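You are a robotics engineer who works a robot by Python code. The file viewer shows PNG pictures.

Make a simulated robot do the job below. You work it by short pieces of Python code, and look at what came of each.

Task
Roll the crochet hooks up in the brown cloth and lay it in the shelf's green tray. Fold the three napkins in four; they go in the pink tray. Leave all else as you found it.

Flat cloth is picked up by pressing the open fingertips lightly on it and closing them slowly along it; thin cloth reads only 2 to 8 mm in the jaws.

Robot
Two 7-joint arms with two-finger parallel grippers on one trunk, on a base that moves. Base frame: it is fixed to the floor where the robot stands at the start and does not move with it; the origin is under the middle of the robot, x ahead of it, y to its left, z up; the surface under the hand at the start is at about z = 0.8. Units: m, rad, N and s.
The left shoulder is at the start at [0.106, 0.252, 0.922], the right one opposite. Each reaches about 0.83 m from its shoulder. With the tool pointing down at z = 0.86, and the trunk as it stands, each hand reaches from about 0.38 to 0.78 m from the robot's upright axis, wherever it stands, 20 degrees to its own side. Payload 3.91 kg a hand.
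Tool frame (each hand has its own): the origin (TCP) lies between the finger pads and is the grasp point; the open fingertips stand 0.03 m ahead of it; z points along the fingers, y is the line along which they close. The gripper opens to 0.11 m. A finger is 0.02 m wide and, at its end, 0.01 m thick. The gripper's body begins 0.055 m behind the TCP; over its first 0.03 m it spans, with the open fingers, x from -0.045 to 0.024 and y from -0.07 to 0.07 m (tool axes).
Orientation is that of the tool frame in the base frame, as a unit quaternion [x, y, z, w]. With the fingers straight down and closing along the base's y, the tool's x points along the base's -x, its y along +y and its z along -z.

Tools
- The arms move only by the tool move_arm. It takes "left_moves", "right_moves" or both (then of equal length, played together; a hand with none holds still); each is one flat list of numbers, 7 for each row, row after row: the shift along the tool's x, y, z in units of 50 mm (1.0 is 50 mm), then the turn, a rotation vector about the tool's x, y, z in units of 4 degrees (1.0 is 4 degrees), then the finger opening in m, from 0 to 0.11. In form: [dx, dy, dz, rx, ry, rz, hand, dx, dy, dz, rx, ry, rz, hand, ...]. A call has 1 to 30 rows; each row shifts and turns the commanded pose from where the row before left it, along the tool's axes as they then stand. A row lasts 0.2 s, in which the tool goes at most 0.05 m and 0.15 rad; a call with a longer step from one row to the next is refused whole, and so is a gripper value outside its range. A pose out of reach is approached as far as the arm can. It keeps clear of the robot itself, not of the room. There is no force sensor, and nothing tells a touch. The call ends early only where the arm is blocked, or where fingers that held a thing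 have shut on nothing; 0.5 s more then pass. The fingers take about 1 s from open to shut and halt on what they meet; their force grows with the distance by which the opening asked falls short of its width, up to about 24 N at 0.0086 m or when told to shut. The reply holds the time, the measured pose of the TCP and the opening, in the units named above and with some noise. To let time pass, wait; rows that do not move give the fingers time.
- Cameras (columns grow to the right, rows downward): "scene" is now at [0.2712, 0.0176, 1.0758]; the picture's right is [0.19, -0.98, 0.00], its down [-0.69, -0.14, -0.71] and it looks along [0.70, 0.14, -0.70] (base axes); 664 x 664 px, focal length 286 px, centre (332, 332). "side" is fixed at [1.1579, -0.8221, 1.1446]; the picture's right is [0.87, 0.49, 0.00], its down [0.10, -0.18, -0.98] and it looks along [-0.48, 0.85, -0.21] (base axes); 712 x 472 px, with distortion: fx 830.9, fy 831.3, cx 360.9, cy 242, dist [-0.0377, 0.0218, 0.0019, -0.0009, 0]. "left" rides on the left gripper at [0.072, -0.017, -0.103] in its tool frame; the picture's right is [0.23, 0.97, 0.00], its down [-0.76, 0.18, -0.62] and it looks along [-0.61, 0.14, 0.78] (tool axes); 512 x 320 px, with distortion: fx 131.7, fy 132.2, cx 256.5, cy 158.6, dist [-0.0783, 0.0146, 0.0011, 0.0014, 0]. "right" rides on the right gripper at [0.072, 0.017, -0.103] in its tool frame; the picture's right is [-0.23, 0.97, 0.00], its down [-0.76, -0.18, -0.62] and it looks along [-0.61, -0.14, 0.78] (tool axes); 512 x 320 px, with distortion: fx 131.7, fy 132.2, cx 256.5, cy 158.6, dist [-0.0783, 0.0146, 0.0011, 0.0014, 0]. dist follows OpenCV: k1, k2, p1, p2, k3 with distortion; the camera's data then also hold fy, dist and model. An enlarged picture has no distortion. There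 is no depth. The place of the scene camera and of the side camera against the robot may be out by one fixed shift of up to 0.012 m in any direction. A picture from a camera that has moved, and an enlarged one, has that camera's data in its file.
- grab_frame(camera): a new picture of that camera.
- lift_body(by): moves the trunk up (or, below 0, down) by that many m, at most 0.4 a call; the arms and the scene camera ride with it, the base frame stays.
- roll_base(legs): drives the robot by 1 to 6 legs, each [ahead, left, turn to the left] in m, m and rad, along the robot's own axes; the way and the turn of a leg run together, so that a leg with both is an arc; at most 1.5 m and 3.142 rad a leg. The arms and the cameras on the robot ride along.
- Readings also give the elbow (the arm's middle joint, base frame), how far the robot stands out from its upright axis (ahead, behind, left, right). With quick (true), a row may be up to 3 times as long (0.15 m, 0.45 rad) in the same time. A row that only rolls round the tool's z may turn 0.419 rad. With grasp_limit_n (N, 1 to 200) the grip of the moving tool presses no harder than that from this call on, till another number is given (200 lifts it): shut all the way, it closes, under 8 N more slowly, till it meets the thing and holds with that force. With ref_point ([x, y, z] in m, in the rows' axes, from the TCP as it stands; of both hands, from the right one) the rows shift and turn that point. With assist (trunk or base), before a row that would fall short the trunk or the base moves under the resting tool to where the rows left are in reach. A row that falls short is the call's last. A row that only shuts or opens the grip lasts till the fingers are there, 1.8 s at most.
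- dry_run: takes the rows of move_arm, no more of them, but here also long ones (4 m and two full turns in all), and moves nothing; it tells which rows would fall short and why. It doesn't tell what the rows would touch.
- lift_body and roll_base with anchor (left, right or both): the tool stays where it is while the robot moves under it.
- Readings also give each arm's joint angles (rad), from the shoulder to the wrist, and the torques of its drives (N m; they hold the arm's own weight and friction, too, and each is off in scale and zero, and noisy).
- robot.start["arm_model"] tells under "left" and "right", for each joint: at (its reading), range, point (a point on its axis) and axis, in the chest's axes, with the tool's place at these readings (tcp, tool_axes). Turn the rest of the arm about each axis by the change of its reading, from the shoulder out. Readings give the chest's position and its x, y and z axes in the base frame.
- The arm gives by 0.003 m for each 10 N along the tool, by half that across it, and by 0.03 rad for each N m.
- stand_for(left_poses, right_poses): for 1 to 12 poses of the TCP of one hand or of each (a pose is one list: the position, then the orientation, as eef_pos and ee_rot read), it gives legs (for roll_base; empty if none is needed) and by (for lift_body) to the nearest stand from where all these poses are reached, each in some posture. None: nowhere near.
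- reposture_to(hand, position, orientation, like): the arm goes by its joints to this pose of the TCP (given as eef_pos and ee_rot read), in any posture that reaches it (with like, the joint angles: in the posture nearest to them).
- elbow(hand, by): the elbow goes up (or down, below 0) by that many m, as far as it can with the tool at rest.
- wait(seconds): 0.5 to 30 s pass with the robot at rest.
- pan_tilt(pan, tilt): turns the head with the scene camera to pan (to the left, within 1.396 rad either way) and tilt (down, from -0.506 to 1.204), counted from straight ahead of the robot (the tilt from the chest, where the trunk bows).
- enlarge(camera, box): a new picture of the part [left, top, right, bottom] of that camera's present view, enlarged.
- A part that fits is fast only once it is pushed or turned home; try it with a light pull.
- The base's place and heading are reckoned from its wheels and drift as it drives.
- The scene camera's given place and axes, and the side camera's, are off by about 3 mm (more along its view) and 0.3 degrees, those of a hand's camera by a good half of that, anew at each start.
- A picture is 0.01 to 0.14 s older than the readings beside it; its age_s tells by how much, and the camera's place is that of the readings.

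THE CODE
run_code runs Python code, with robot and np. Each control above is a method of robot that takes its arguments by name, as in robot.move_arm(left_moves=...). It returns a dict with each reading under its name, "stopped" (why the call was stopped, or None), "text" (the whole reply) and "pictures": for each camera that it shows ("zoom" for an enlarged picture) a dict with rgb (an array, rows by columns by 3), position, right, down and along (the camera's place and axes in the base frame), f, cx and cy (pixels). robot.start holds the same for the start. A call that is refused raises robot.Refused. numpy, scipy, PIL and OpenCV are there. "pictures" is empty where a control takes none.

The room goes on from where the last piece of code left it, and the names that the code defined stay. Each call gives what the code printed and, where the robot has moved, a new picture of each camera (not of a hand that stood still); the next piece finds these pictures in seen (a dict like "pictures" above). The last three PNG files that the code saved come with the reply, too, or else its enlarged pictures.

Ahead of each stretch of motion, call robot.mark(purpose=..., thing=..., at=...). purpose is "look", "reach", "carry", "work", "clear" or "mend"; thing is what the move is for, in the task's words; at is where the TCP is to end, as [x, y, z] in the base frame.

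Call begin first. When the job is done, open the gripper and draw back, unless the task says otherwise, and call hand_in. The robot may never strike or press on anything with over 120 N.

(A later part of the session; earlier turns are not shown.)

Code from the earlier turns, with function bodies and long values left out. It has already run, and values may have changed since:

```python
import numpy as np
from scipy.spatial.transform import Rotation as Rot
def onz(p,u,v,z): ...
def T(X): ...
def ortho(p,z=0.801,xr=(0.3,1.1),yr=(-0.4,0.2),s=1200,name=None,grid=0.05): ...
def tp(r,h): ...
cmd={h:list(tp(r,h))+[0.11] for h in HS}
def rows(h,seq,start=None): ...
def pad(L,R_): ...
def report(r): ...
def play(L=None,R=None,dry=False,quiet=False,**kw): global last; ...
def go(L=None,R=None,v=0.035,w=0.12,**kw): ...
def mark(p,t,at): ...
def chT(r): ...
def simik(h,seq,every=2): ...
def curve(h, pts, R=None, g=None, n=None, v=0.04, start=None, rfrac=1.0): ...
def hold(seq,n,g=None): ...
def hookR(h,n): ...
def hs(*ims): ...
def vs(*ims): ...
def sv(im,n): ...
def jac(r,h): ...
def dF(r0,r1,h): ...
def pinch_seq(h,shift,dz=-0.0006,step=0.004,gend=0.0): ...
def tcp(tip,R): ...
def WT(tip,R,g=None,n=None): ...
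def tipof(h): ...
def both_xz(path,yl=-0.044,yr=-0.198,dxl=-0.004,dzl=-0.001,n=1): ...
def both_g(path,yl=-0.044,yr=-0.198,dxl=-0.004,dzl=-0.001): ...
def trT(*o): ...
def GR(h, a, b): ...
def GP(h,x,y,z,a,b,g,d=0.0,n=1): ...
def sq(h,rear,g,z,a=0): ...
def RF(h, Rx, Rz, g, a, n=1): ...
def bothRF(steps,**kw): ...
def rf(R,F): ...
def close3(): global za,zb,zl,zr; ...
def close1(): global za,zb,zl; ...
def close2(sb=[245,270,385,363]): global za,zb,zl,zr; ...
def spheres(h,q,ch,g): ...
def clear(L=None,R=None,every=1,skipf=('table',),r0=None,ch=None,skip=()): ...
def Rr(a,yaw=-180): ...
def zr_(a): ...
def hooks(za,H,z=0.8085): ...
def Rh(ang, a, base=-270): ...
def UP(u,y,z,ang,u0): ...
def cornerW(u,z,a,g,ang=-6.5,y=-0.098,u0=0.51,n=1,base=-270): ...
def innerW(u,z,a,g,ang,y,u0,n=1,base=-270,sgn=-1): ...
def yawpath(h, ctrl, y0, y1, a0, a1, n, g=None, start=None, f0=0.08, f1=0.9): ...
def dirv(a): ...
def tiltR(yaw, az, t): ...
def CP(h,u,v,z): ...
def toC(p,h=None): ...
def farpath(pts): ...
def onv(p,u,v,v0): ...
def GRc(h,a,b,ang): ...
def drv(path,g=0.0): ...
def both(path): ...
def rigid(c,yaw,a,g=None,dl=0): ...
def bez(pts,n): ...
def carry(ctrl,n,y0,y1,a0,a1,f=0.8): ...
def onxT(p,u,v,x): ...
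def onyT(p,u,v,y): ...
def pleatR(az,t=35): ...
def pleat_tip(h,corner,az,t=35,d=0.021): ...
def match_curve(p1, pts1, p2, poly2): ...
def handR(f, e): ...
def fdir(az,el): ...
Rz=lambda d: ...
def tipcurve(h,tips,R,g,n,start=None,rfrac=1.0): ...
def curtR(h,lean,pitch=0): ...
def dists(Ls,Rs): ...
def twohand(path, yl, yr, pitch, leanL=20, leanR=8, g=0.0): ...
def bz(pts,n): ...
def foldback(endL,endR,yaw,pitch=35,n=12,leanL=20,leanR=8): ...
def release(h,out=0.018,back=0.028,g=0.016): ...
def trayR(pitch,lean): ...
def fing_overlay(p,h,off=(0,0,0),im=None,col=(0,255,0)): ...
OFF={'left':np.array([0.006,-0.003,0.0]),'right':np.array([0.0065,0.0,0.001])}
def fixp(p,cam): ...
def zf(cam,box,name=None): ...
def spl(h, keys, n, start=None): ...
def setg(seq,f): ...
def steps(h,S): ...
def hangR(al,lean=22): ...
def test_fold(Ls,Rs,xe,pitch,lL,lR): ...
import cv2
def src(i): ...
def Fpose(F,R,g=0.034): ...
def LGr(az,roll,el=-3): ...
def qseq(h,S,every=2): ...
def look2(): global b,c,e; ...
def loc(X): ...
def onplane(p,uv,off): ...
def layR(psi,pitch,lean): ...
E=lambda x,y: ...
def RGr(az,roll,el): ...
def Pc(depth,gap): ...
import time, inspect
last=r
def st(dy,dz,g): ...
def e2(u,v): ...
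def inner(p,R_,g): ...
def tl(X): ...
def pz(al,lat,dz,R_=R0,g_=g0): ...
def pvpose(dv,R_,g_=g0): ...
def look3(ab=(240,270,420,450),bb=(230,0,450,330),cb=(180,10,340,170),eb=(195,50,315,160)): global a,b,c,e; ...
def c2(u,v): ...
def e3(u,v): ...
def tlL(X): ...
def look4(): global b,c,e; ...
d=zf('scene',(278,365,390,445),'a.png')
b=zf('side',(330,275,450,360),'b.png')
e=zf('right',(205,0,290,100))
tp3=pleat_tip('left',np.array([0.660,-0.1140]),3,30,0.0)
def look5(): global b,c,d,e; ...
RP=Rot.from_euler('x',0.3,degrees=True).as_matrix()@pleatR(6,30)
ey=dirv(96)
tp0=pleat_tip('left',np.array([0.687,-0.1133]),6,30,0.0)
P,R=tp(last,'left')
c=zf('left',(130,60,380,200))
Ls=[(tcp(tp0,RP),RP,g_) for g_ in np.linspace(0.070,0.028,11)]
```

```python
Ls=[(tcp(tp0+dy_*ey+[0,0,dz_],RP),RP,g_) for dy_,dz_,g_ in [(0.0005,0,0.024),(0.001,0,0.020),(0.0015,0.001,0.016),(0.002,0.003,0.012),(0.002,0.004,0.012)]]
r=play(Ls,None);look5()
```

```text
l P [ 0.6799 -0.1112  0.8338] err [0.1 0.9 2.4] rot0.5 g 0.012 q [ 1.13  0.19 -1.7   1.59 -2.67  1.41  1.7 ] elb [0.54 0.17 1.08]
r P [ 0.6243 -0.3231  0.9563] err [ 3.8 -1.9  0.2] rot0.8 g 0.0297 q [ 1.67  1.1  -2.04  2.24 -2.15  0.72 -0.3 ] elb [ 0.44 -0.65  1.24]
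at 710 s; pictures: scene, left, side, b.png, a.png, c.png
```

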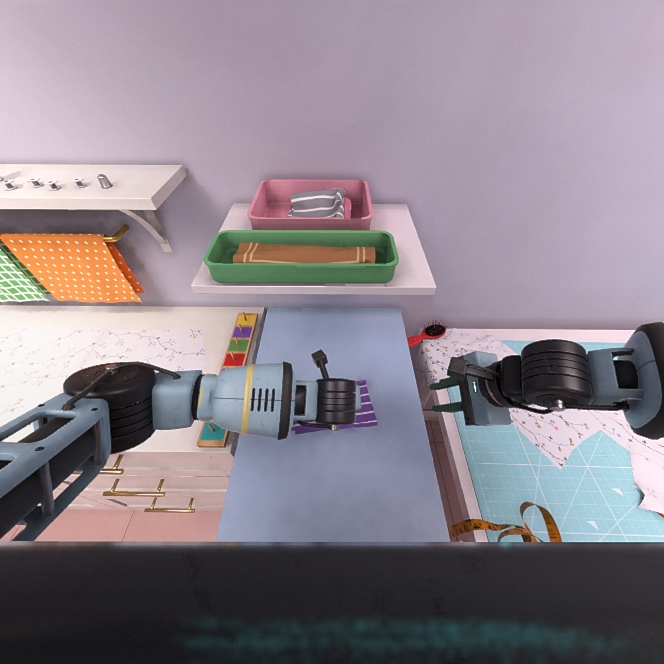

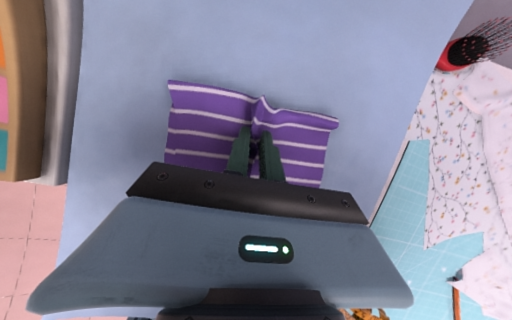

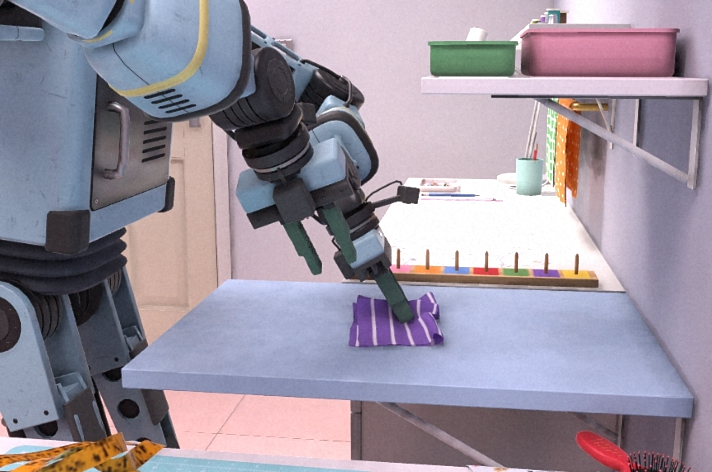

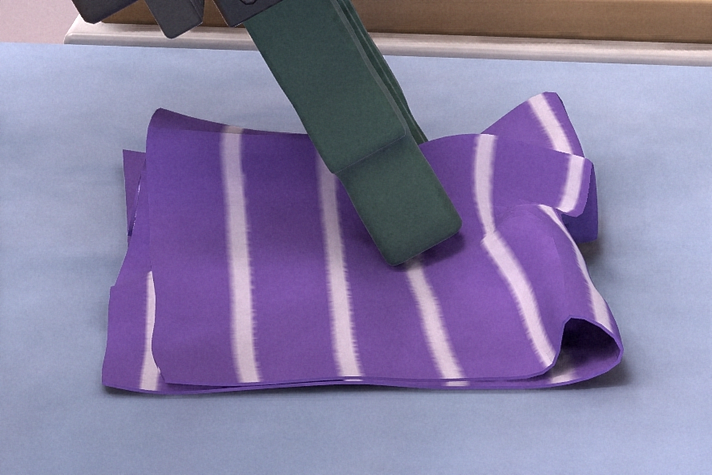

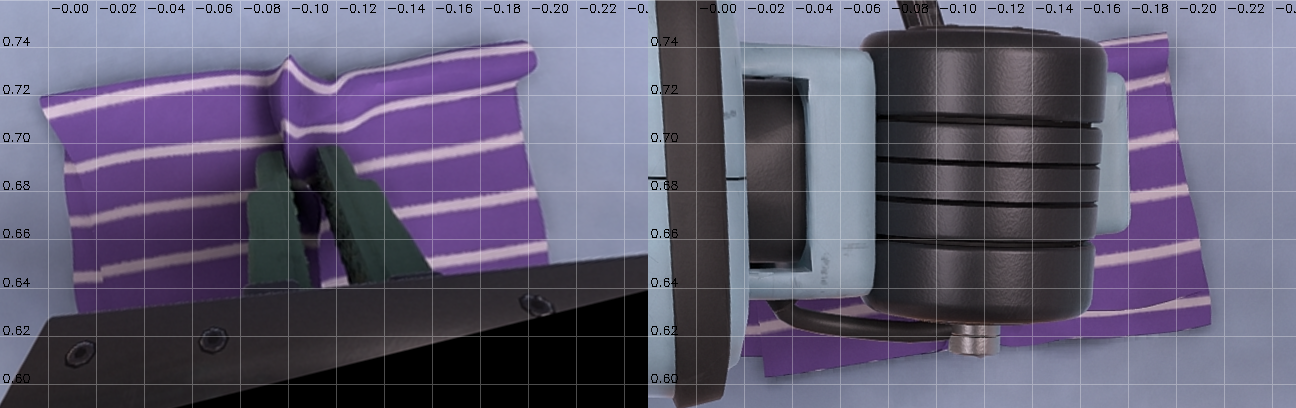

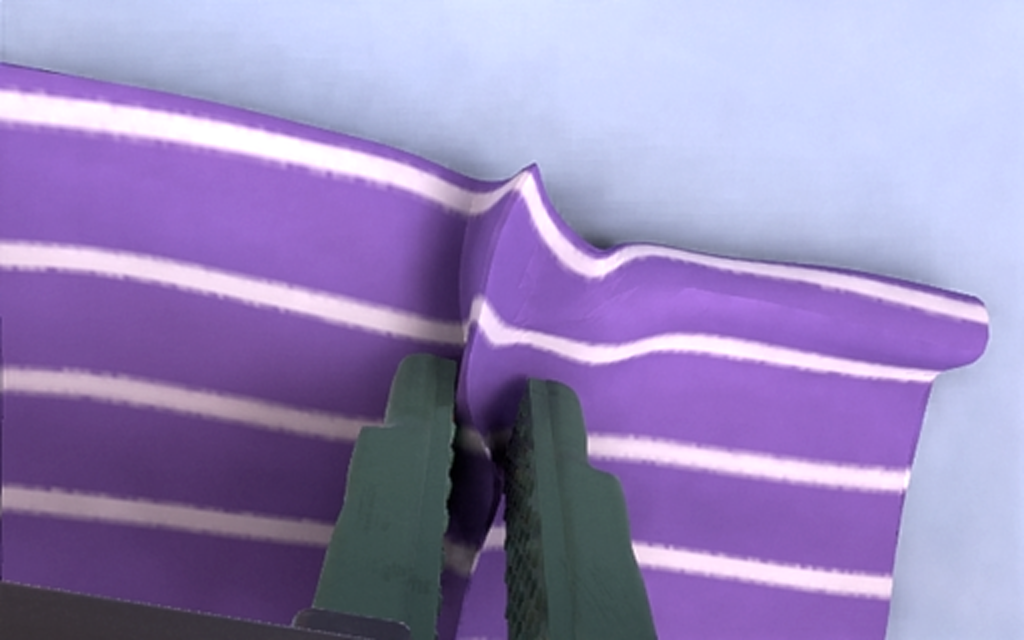

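```python
Ls=[(tcp(tp0+dy_*ey+[0,0,dz_],RP),RP,g_) for dy_,dz_,g_ in [(0.002,0.0045,0.0),(0.002,0.005,0.0),(0.002,0.005,0.0)]]
r=play(Ls,None);look5()
```

```text
l P [ 0.68   -0.1112  0.8342] err [0.3 1.  1.8] rot0.4 g 0.0028 q [ 1.13  0.19 -1.7   1.59 -2.67  1.41  1.7 ] elb [0.54 0.17 1.08]
r P [ 0.6241 -0.3232  0.956 ] err [ 3.6 -1.9 -0.1] rot0.8 g 0.0297 q [ 1.67  1.1  -2.04  2.24 -2.15  0.72 -0.3 ] elb [ 0.44 -0.65  1.24]
at 715 s; pictures: scene, left, side, b.png, a.png, c.png
```

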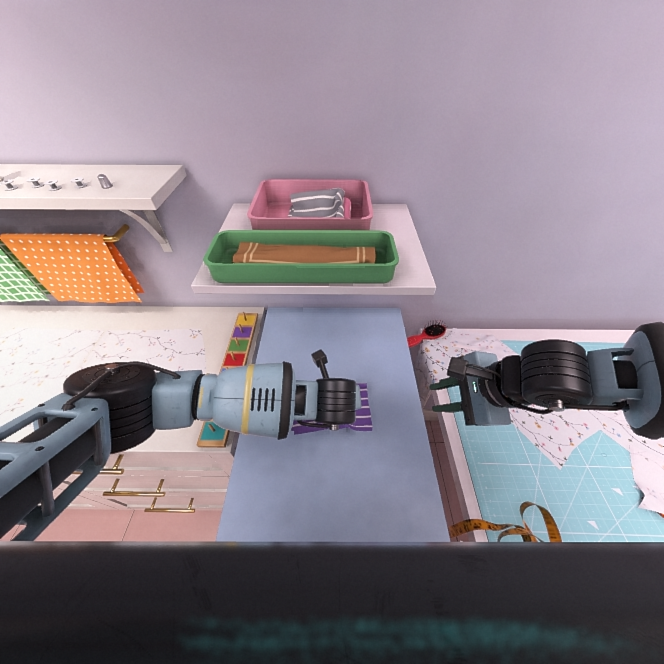

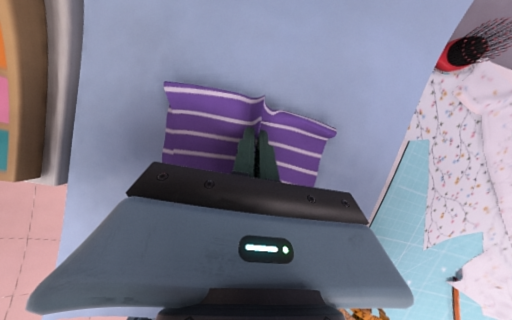

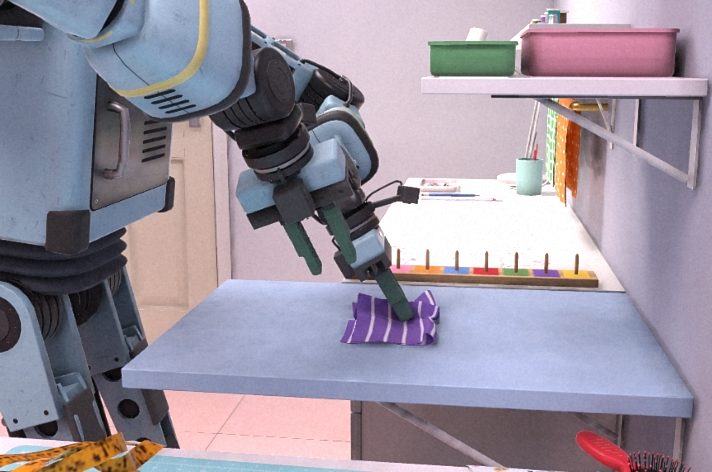

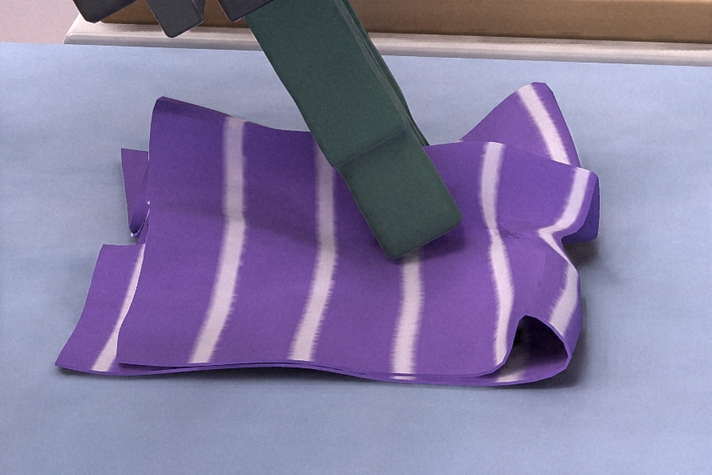

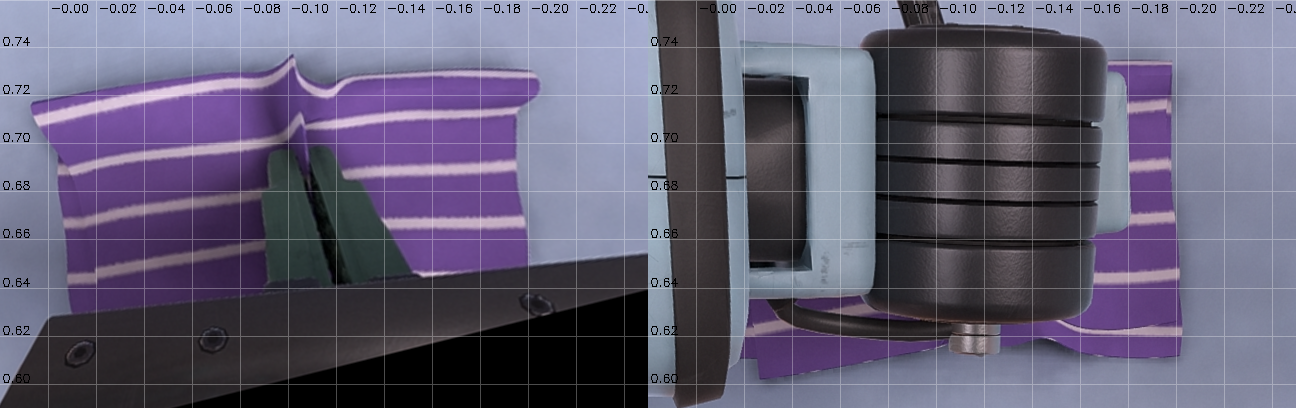

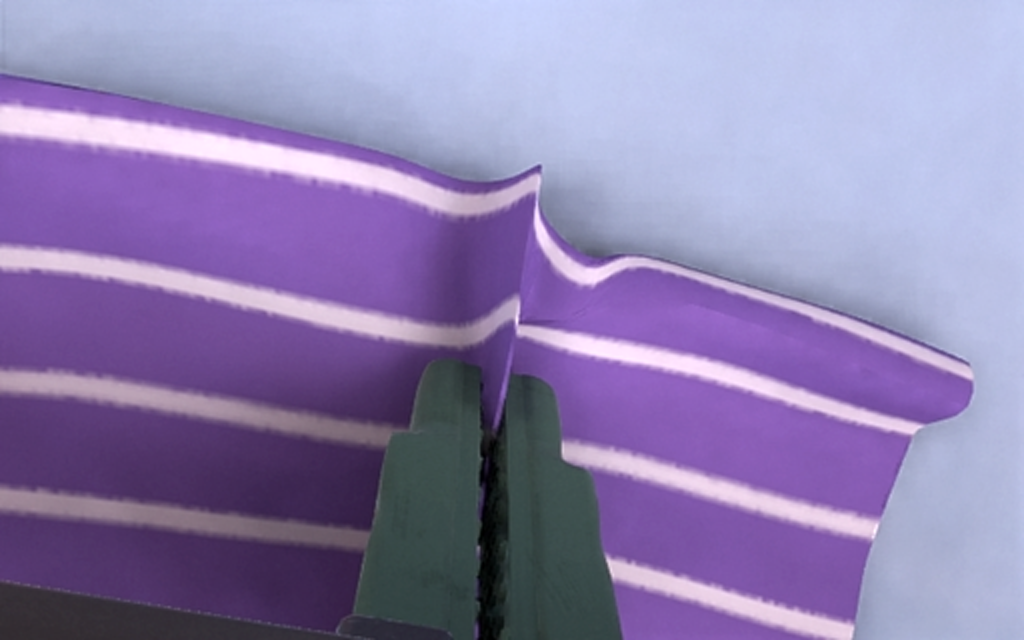

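```python
t0=tipof('left')
Ls=spl('left',[(7,t0+[-0.006,0,0.06],pleatR(6,30)),(16,(0.64,-0.105,1.0),pleatR(5,33)),(28,(0.61,-0.09,1.19),pleatR(4,37))],28)
clear(Ls,None);steps('left',Ls)
mark('carry','purple napkin',Ls[-1][0])
r=play(Ls,None);time.sleep(1.5)
b=zf('side',(250,0,430,140),'b.png');c=zf('left',(170,60,350,190),'c.png');a=zf('scene',(255,295,375,415),'a.png')
```

```text
{('left', 'shelf'): (np.float64(0.037), 11, 'cam')} jointmargin {'left': np.float64(0.29)}
left max step 0.019 rot 0.007
l P [ 0.5926 -0.0886  1.2167] err [0.6 2.6 2.7] rot0.2 g 0.0028 q [ 2.11  0.27 -1.54  2.22 -1.74  1.71  1.99] elb [0.56 0.2  1.39]
r P [ 0.6243 -0.3229  0.9558] err [ 3.8 -1.7 -0.3] rot0.8 g 0.0297 q [ 1.67  1.1  -2.04  2.24 -2.14  0.72 -0.3 ] elb [ 0.44 -0.65  1.24]
at 721 s; pictures: scene, left, side, b.png, c.png, a.png
```

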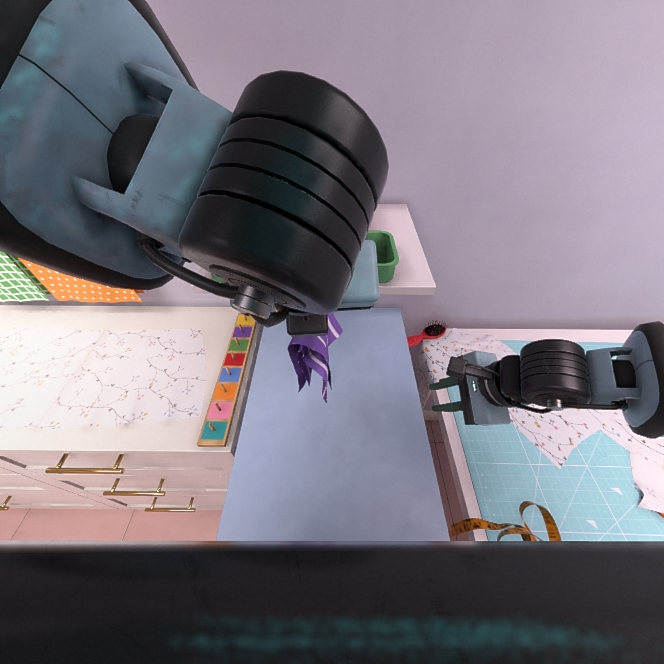

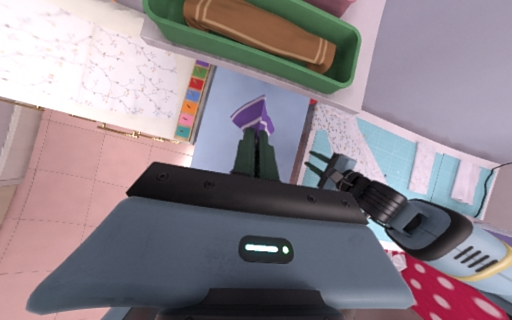

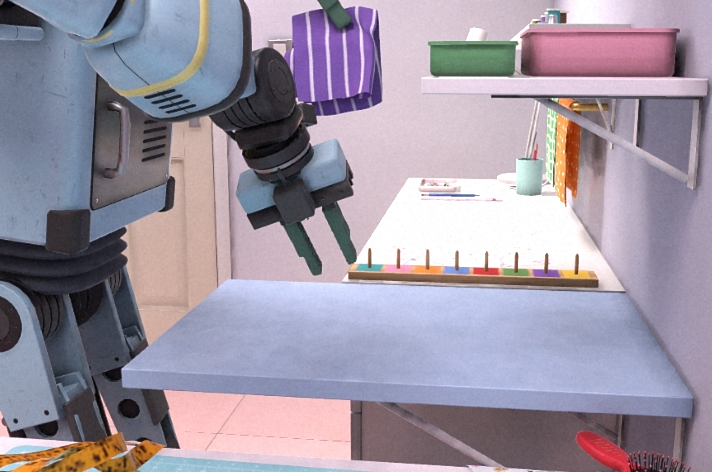

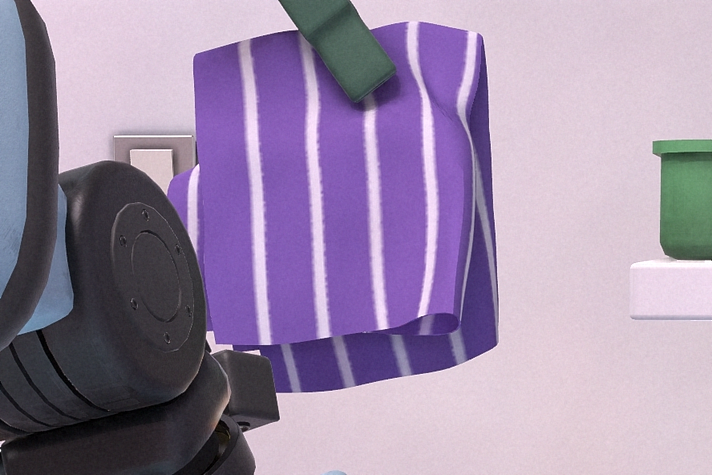

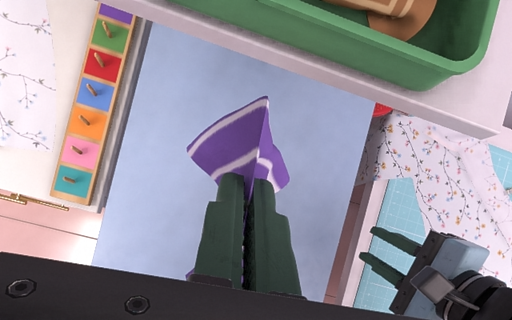

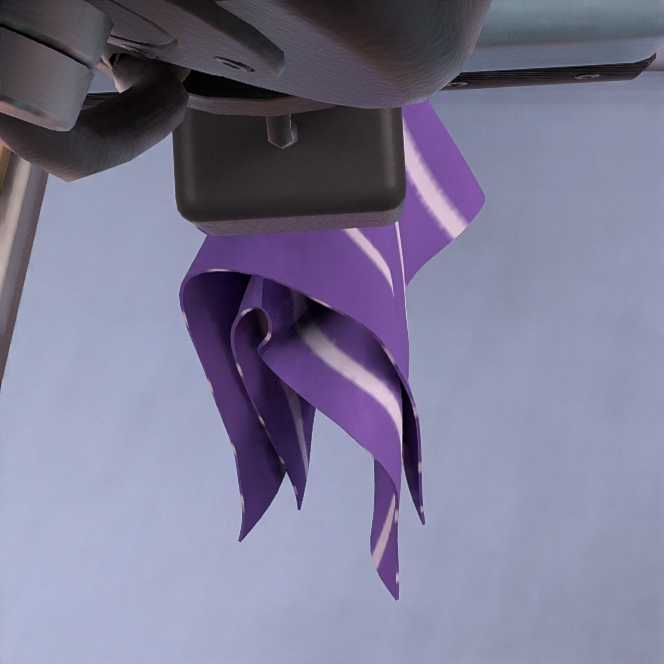

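```python
print('R outer',trT((a,424,525),(b,215,344)))
print('R far',trT((a,485,200),(b,457,330),(c,288,183)))
print('L far',trT((b,497,343),(c,188,150)))
print('crest far',trT((b,482,35),(c,267,97)))
print('outer near crest',trT((a,183,290),(b,195,55)))
print('inner near crest',trT((a,258,350),(b,172,180)))
for nm,(u_,v_),z_ in [('Lo',(241,542),1.08),('Li',(299,510),1.075),('Ri',(397,600),1.095)]: print(nm,T(onz(a,u_,v_,z_)),T(onz(a,u_,v_,z_+0.01)))
print(tipof('left')-OFF['left'])
e=zf('right',(0,0,512,320));sv(e['rgb'],'c.png')
```

```text
R outer (array([ 0.5444, -0.1108,  1.0992]), [0.0007, 0.0007])
R far (array([ 0.6395, -0.1253,  1.1057]), [0.0022, 0.0022, 0.0035])
L far (array([ 0.6444, -0.0402,  1.0969]), [0.0032, 0.0032])
crest far (array([ 0.6444, -0.0802,  1.2161]), [0.0012, 0.0012])
outer near crest (array([ 0.5286, -0.0679,  1.21  ]), [0.0012, 0.0012])
inner near crest (array([ 0.5309, -0.0796,  1.1687]), [0.0108, 0.0108])
Lo [ 0.5496 -0.0652  1.08  ] [ 0.544  -0.0666  1.09  ]
Li [ 0.5617 -0.0787  1.075 ] [ 0.5559 -0.0796  1.085 ]
Ri [ 0.5263 -0.1047  1.095 ] [ 0.5211 -0.1049  1.105 ]
[ 0.604 -0.087  1.19 ]
at 721 s; pictures: c.png
```

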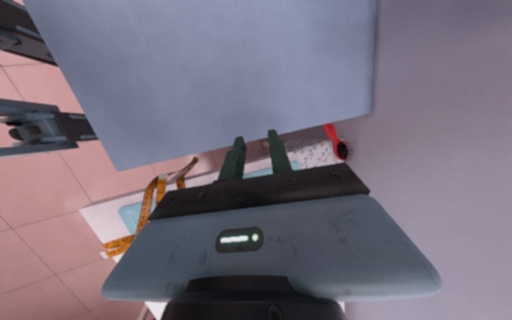

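```python
for al,lean in [(60,30),(70,25),(80,20),(70,12)]:
    Ls=tipcurve('left',[(0.625,-0.08,1.15)],hangR(al,lean),0.0,12)
    print(al,lean,np.round(clear(Ls,None)['left'],2));play(Ls,None,dry=True)
```

```text
{} jointmargin {'left': np.float64(0.32)}
60 30 [ 2.39 -0.03 -1.99  1.78 -1.18  1.54  2.6 ]
12 rows: every row is in reach
{} jointmargin {'left': np.float64(0.32)}
70 25 [ 2.4  -0.02 -2.03  1.73 -1.07  1.5   2.67]
12 rows: every row is in reach
{} jointmargin {'left': np.float64(0.26)}
80 20 [ 2.43  0.   -2.08  1.69 -0.95  1.43  2.74]
12 rows: every row is in reach
{} jointmargin {'left': np.float64(0.33)}
70 12 [ 2.35  0.14 -1.97  1.78 -1.06  1.4   2.63]
12 rows: every row is in reach
at 721 s; pictures: scene, side
```

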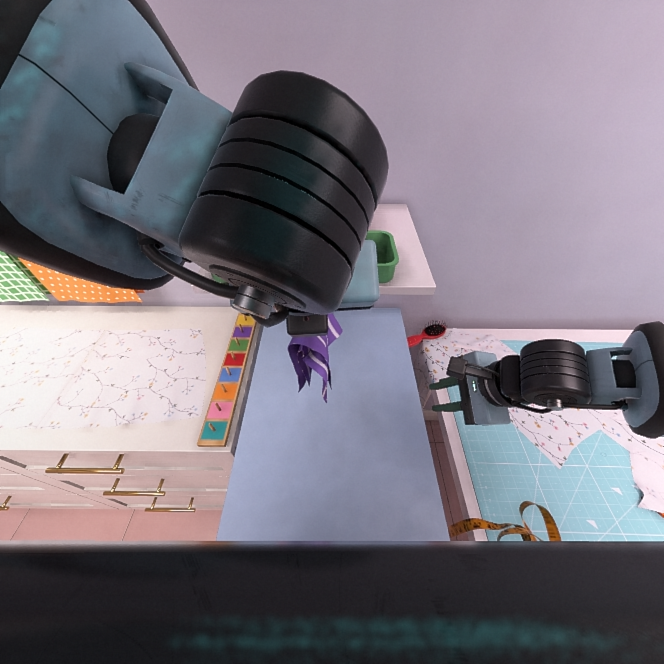

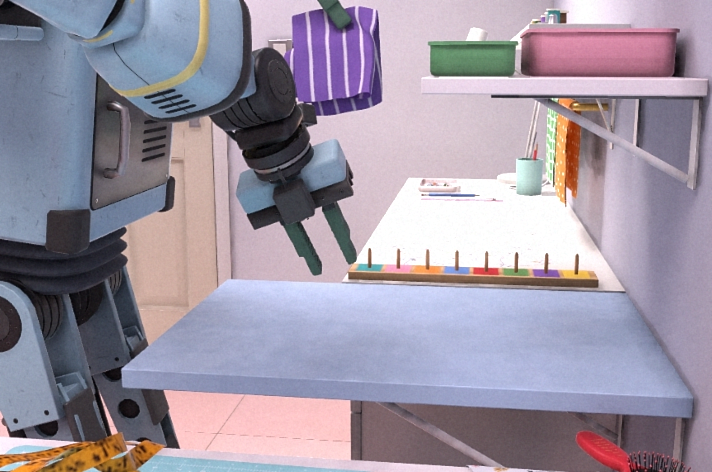

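```python
n=16
Ls=tipcurve('left',[(0.60,-0.06,1.19)],hangR(82,24),0.0,n)
Rs=tipcurve('right',[(0.625,-0.30,1.04),(0.612,-0.225,1.115)],RGr(88,0,-14),0.02,n)
steps('left',Ls);steps('right',Rs);print(clear(Ls,Rs));play(Ls,Rs,dry=True)
mark('mend','purple napkin',Rs[-1][0])
r=play(Ls,Rs);time.sleep(2.0)
look3((300,290,430,420),(260,0,420,140),(195,60,325,180),(200,20,320,165))
```

```text
left max step 0.002 rot 0.103
right max step 0.014 rot 0.074
{} jointmargin {'left': np.float64(0.26), 'right': np.float64(0.26)}
{'left': array([ 2.5687,  0.0114, -2.0913,  1.7532, -0.8507,  1.4931,  2.7442]), 'right': array([ 1.1037,  1.1895, -1.1901,  2.1317, -0.6302,  0.6539, -1.2984])}
16 rows: every row is in reach
l P [ 0.5993 -0.0708  1.2199] err [1.  1.3 2.5] rot0.4 g 0.0028 q [ 2.42  0.09 -1.93  1.75 -0.98  1.64  2.85] elb [0.52 0.14 1.47]
r P [ 0.6142 -0.2556  1.122 ] err [ 3.2 -1.5 -0.3] rot0.7 g 0.0207 q [ 1.48  1.2  -1.62  2.11 -0.38  0.61 -1.53] elb [ 0.41 -0.66  1.23]
at 725 s; pictures: scene, right, left, side, a.png, b.png, c.png
```

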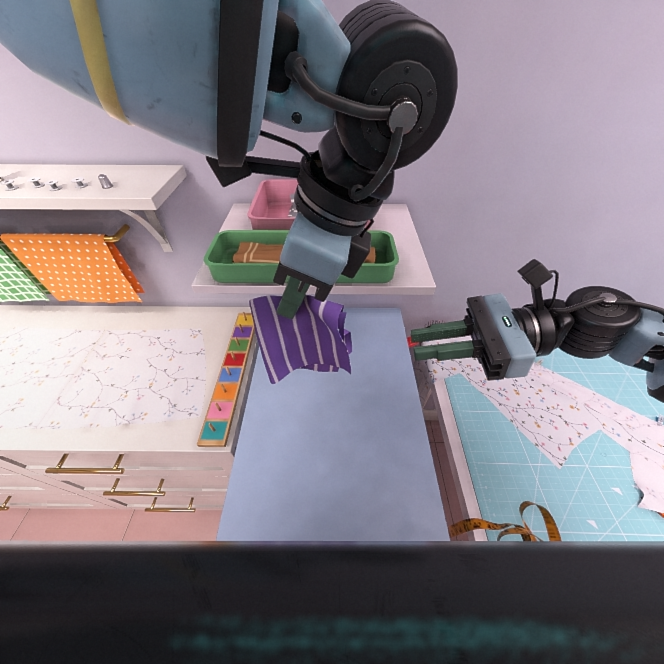

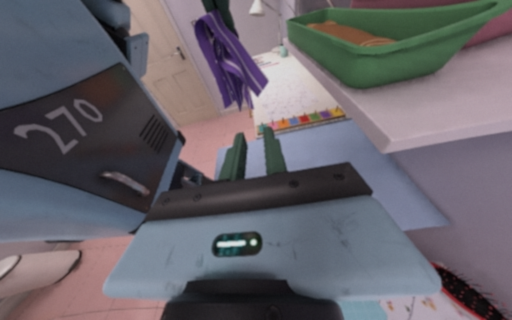

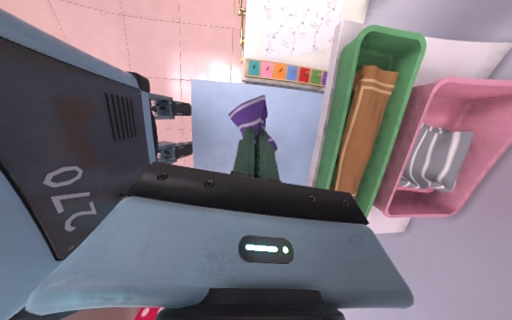

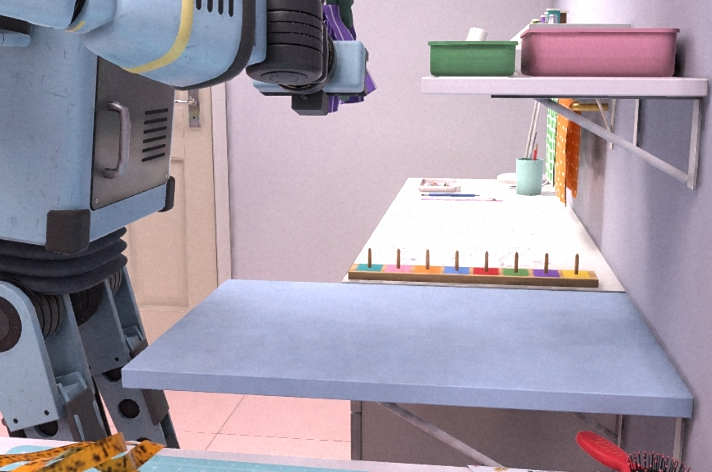

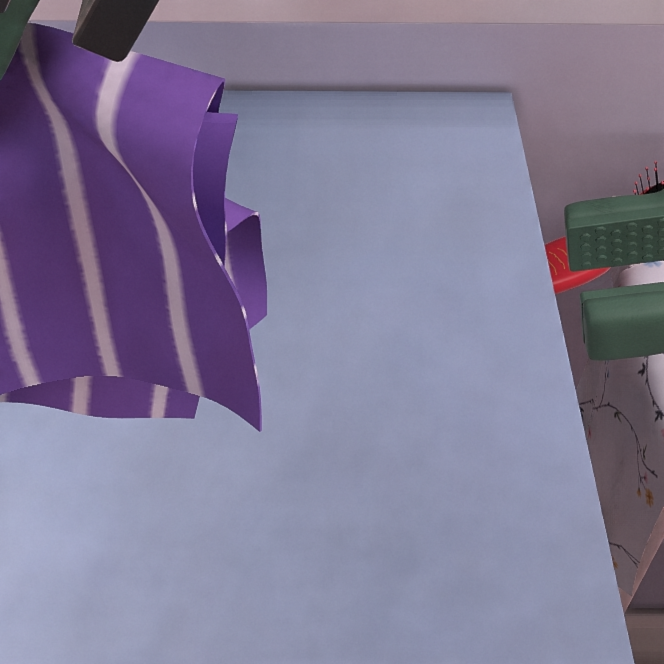

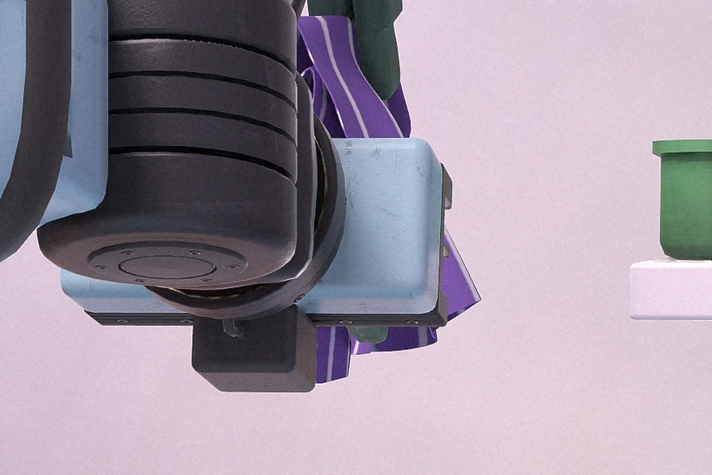

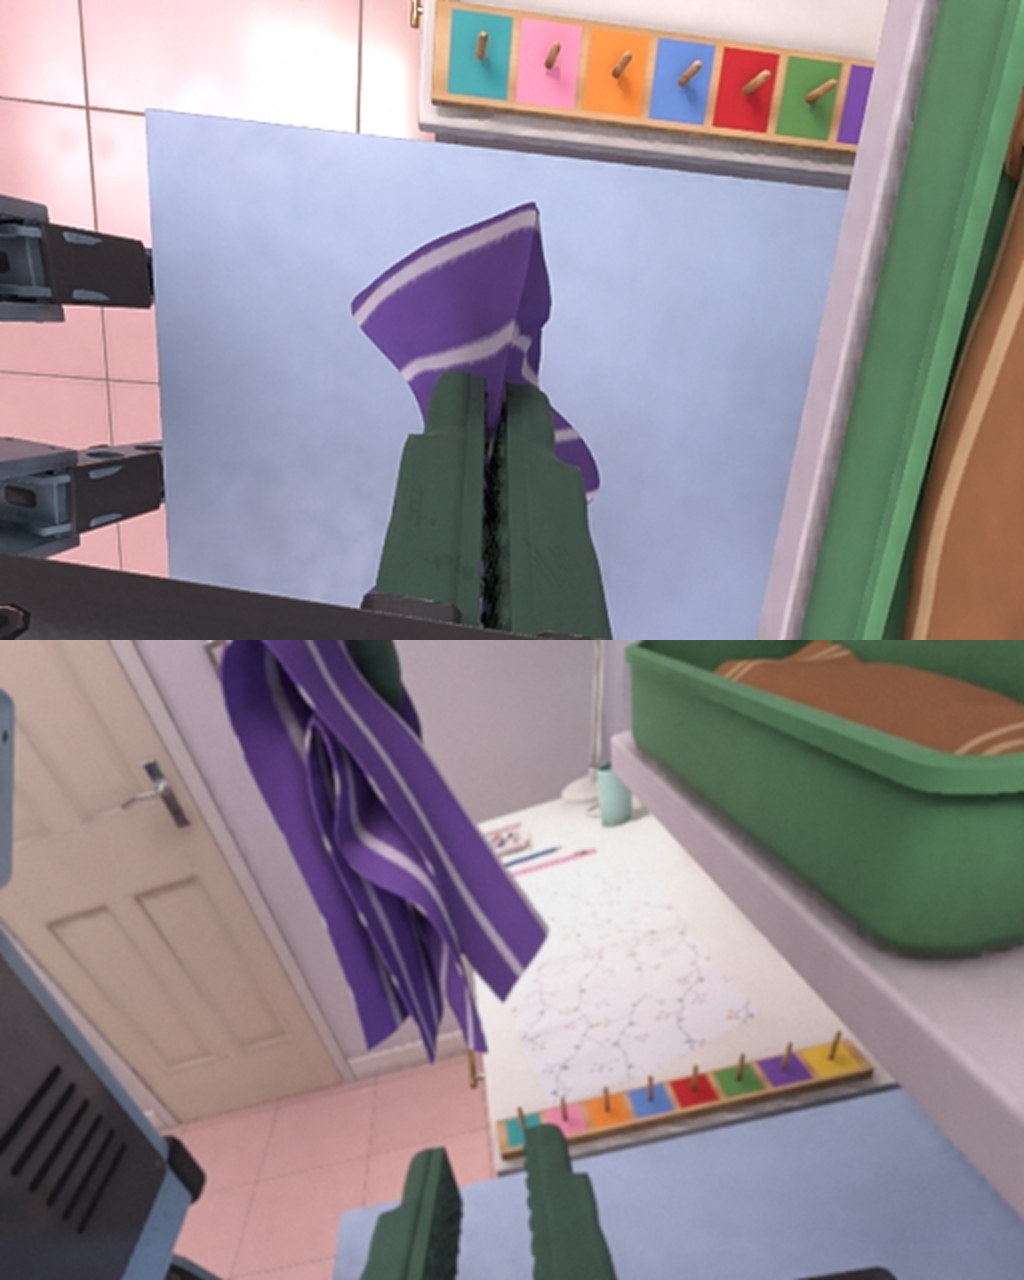

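```python
look3((310,330,370,390),(260,0,420,140),(195,60,325,180),(205,65,265,125))
K,er=trT((zf('scene',(300,290,430,420)),261,431),(zf('right',(200,20,320,165)),370/2,(1049-640)/2));print(K,er)
```

```text
[ 0.5615 -0.1368  1.109 ] [0.0, 0.0]
at 725 s; pictures: a.png, b.png, c.png
```

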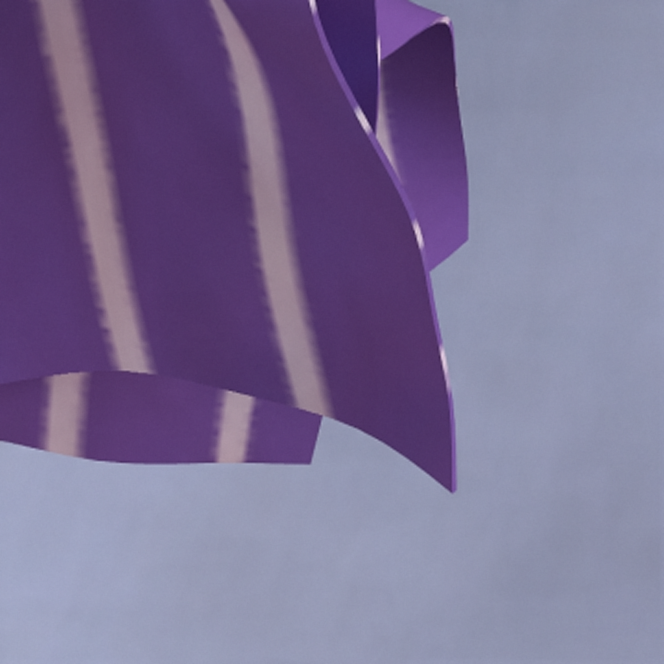

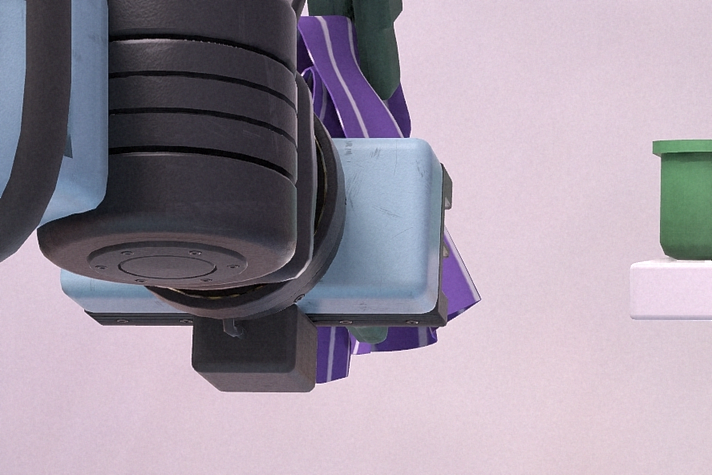

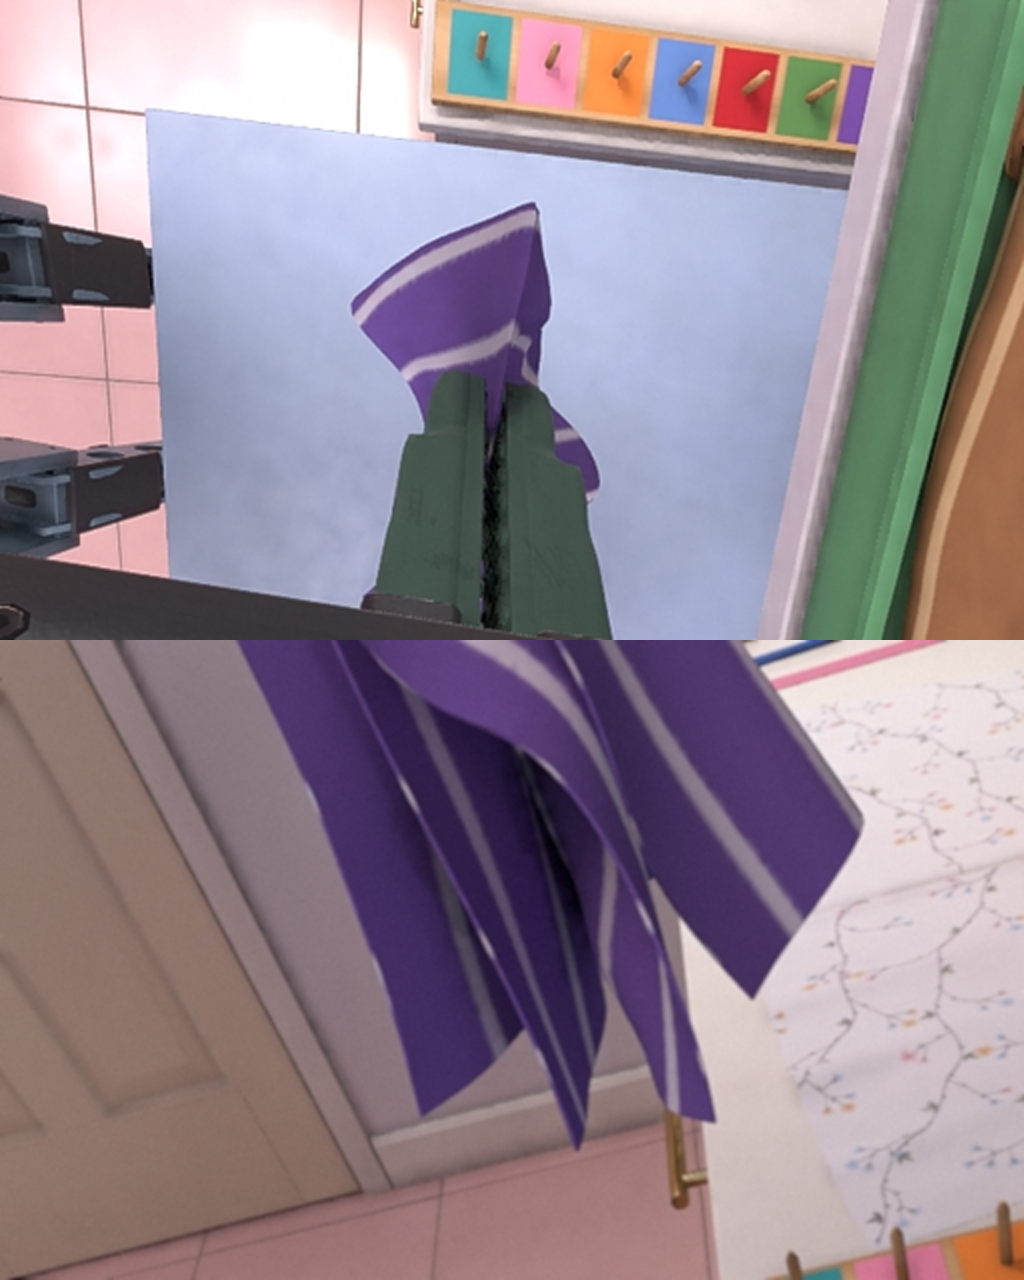

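```python
K,er=trT((a,454,492),e3(422,1115));print('K',K,er)
S1,er=trT((a,315,412),e3(500,1053));print('S1',S1,er)
U,er=trT((a,443,355),e3(376,965));print('U',U,er)
U2,er=trT((a,418,235),e3(312,795));print('U2',U2,er)
print('Li',trT((a,311,464),e3(579,1150)))
h1=(S1-K)/np.linalg.norm(S1-K);h2=(U-K)/np.linalg.norm(U-K);nrm=np.cross(h1,h2);print(h1,h2,nrm,np.degrees(np.arctan2(h1[1],h1[0])),np.degrees(np.arcsin(h1[2])))
```

```text
K [ 0.561  -0.1369  1.1089] [0.0004, 0.0004]
S1 [ 0.5734 -0.1203  1.1074] [0.0005, 0.0005]
U [ 0.5638 -0.1346  1.1328] [0.0007, 0.0007]
U2 [ 0.5641 -0.1307  1.1552] [0.0005, 0.0005]
Li (array([ 0.5805, -0.1202,  1.0856]), [0.0002, 0.0002])
[ 0.5993  0.7974 -0.0713] [0.1165 0.0935 0.9888] [ 0.7951 -0.6009 -0.0369] 53.07139423448692 -4.087766886625112
at 725 s; pictures: none, as the robot has not moved
```

```python
sh=np.array([0.045,0.0,0.0]);n=8
Ls=tipcurve('left',[tipof('left')+sh],cmd['left'][1],0.0,n)
RG=RGr(66,-3,-10)
Rs=tipcurve('right',[K+sh+OFF['right']-[0.003,-0.0015,0]-0.022*RG[:,2]+0.005*RG[:,0]],RG,0.016,n)
steps('left',Ls);steps('right',Rs);print(clear(Ls,Rs));play(Ls,Rs,dry=True)
r=play(Ls,Rs);time.sleep(2.0)
look3((315,305,385,375),(260,0,420,140),(195,60,325,180),(215,85,290,160))
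```

```text
left max step 0.007 rot 0.0
right max step 0.011 rot 0.06
{} jointmargin {'left': np.float64(0.23), 'right': np.float64(0.06)}
{'left': array([ 2.4735,  0.0096, -2.0957,  1.6005, -0.9292,  1.5605,  2.6658]), 'right': array([ 1.5864,  1.0763, -1.8833,  2.4568, -0.4589, -0.2758, -1.3581])}
8 rows: every row is in reach
l P [ 0.6439 -0.07    1.2197] err [0.6 2.1 2.3] rot0.4 g 0.0028 q [ 2.37  0.07 -1.97  1.6  -1.04  1.67  2.73] elb [0.53 0.14 1.46]
r P [ 0.5913 -0.1833  1.1237] err [ 2.1 -1.8 -0.1] rot0.7 g 0.0148 q [ 1.57  1.09 -1.86  2.44 -0.44 -0.24 -1.38] elb [ 0.44 -0.64  1.23]
at 728 s; pictures: scene, right, left, side, a.png, b.png, c.png
```

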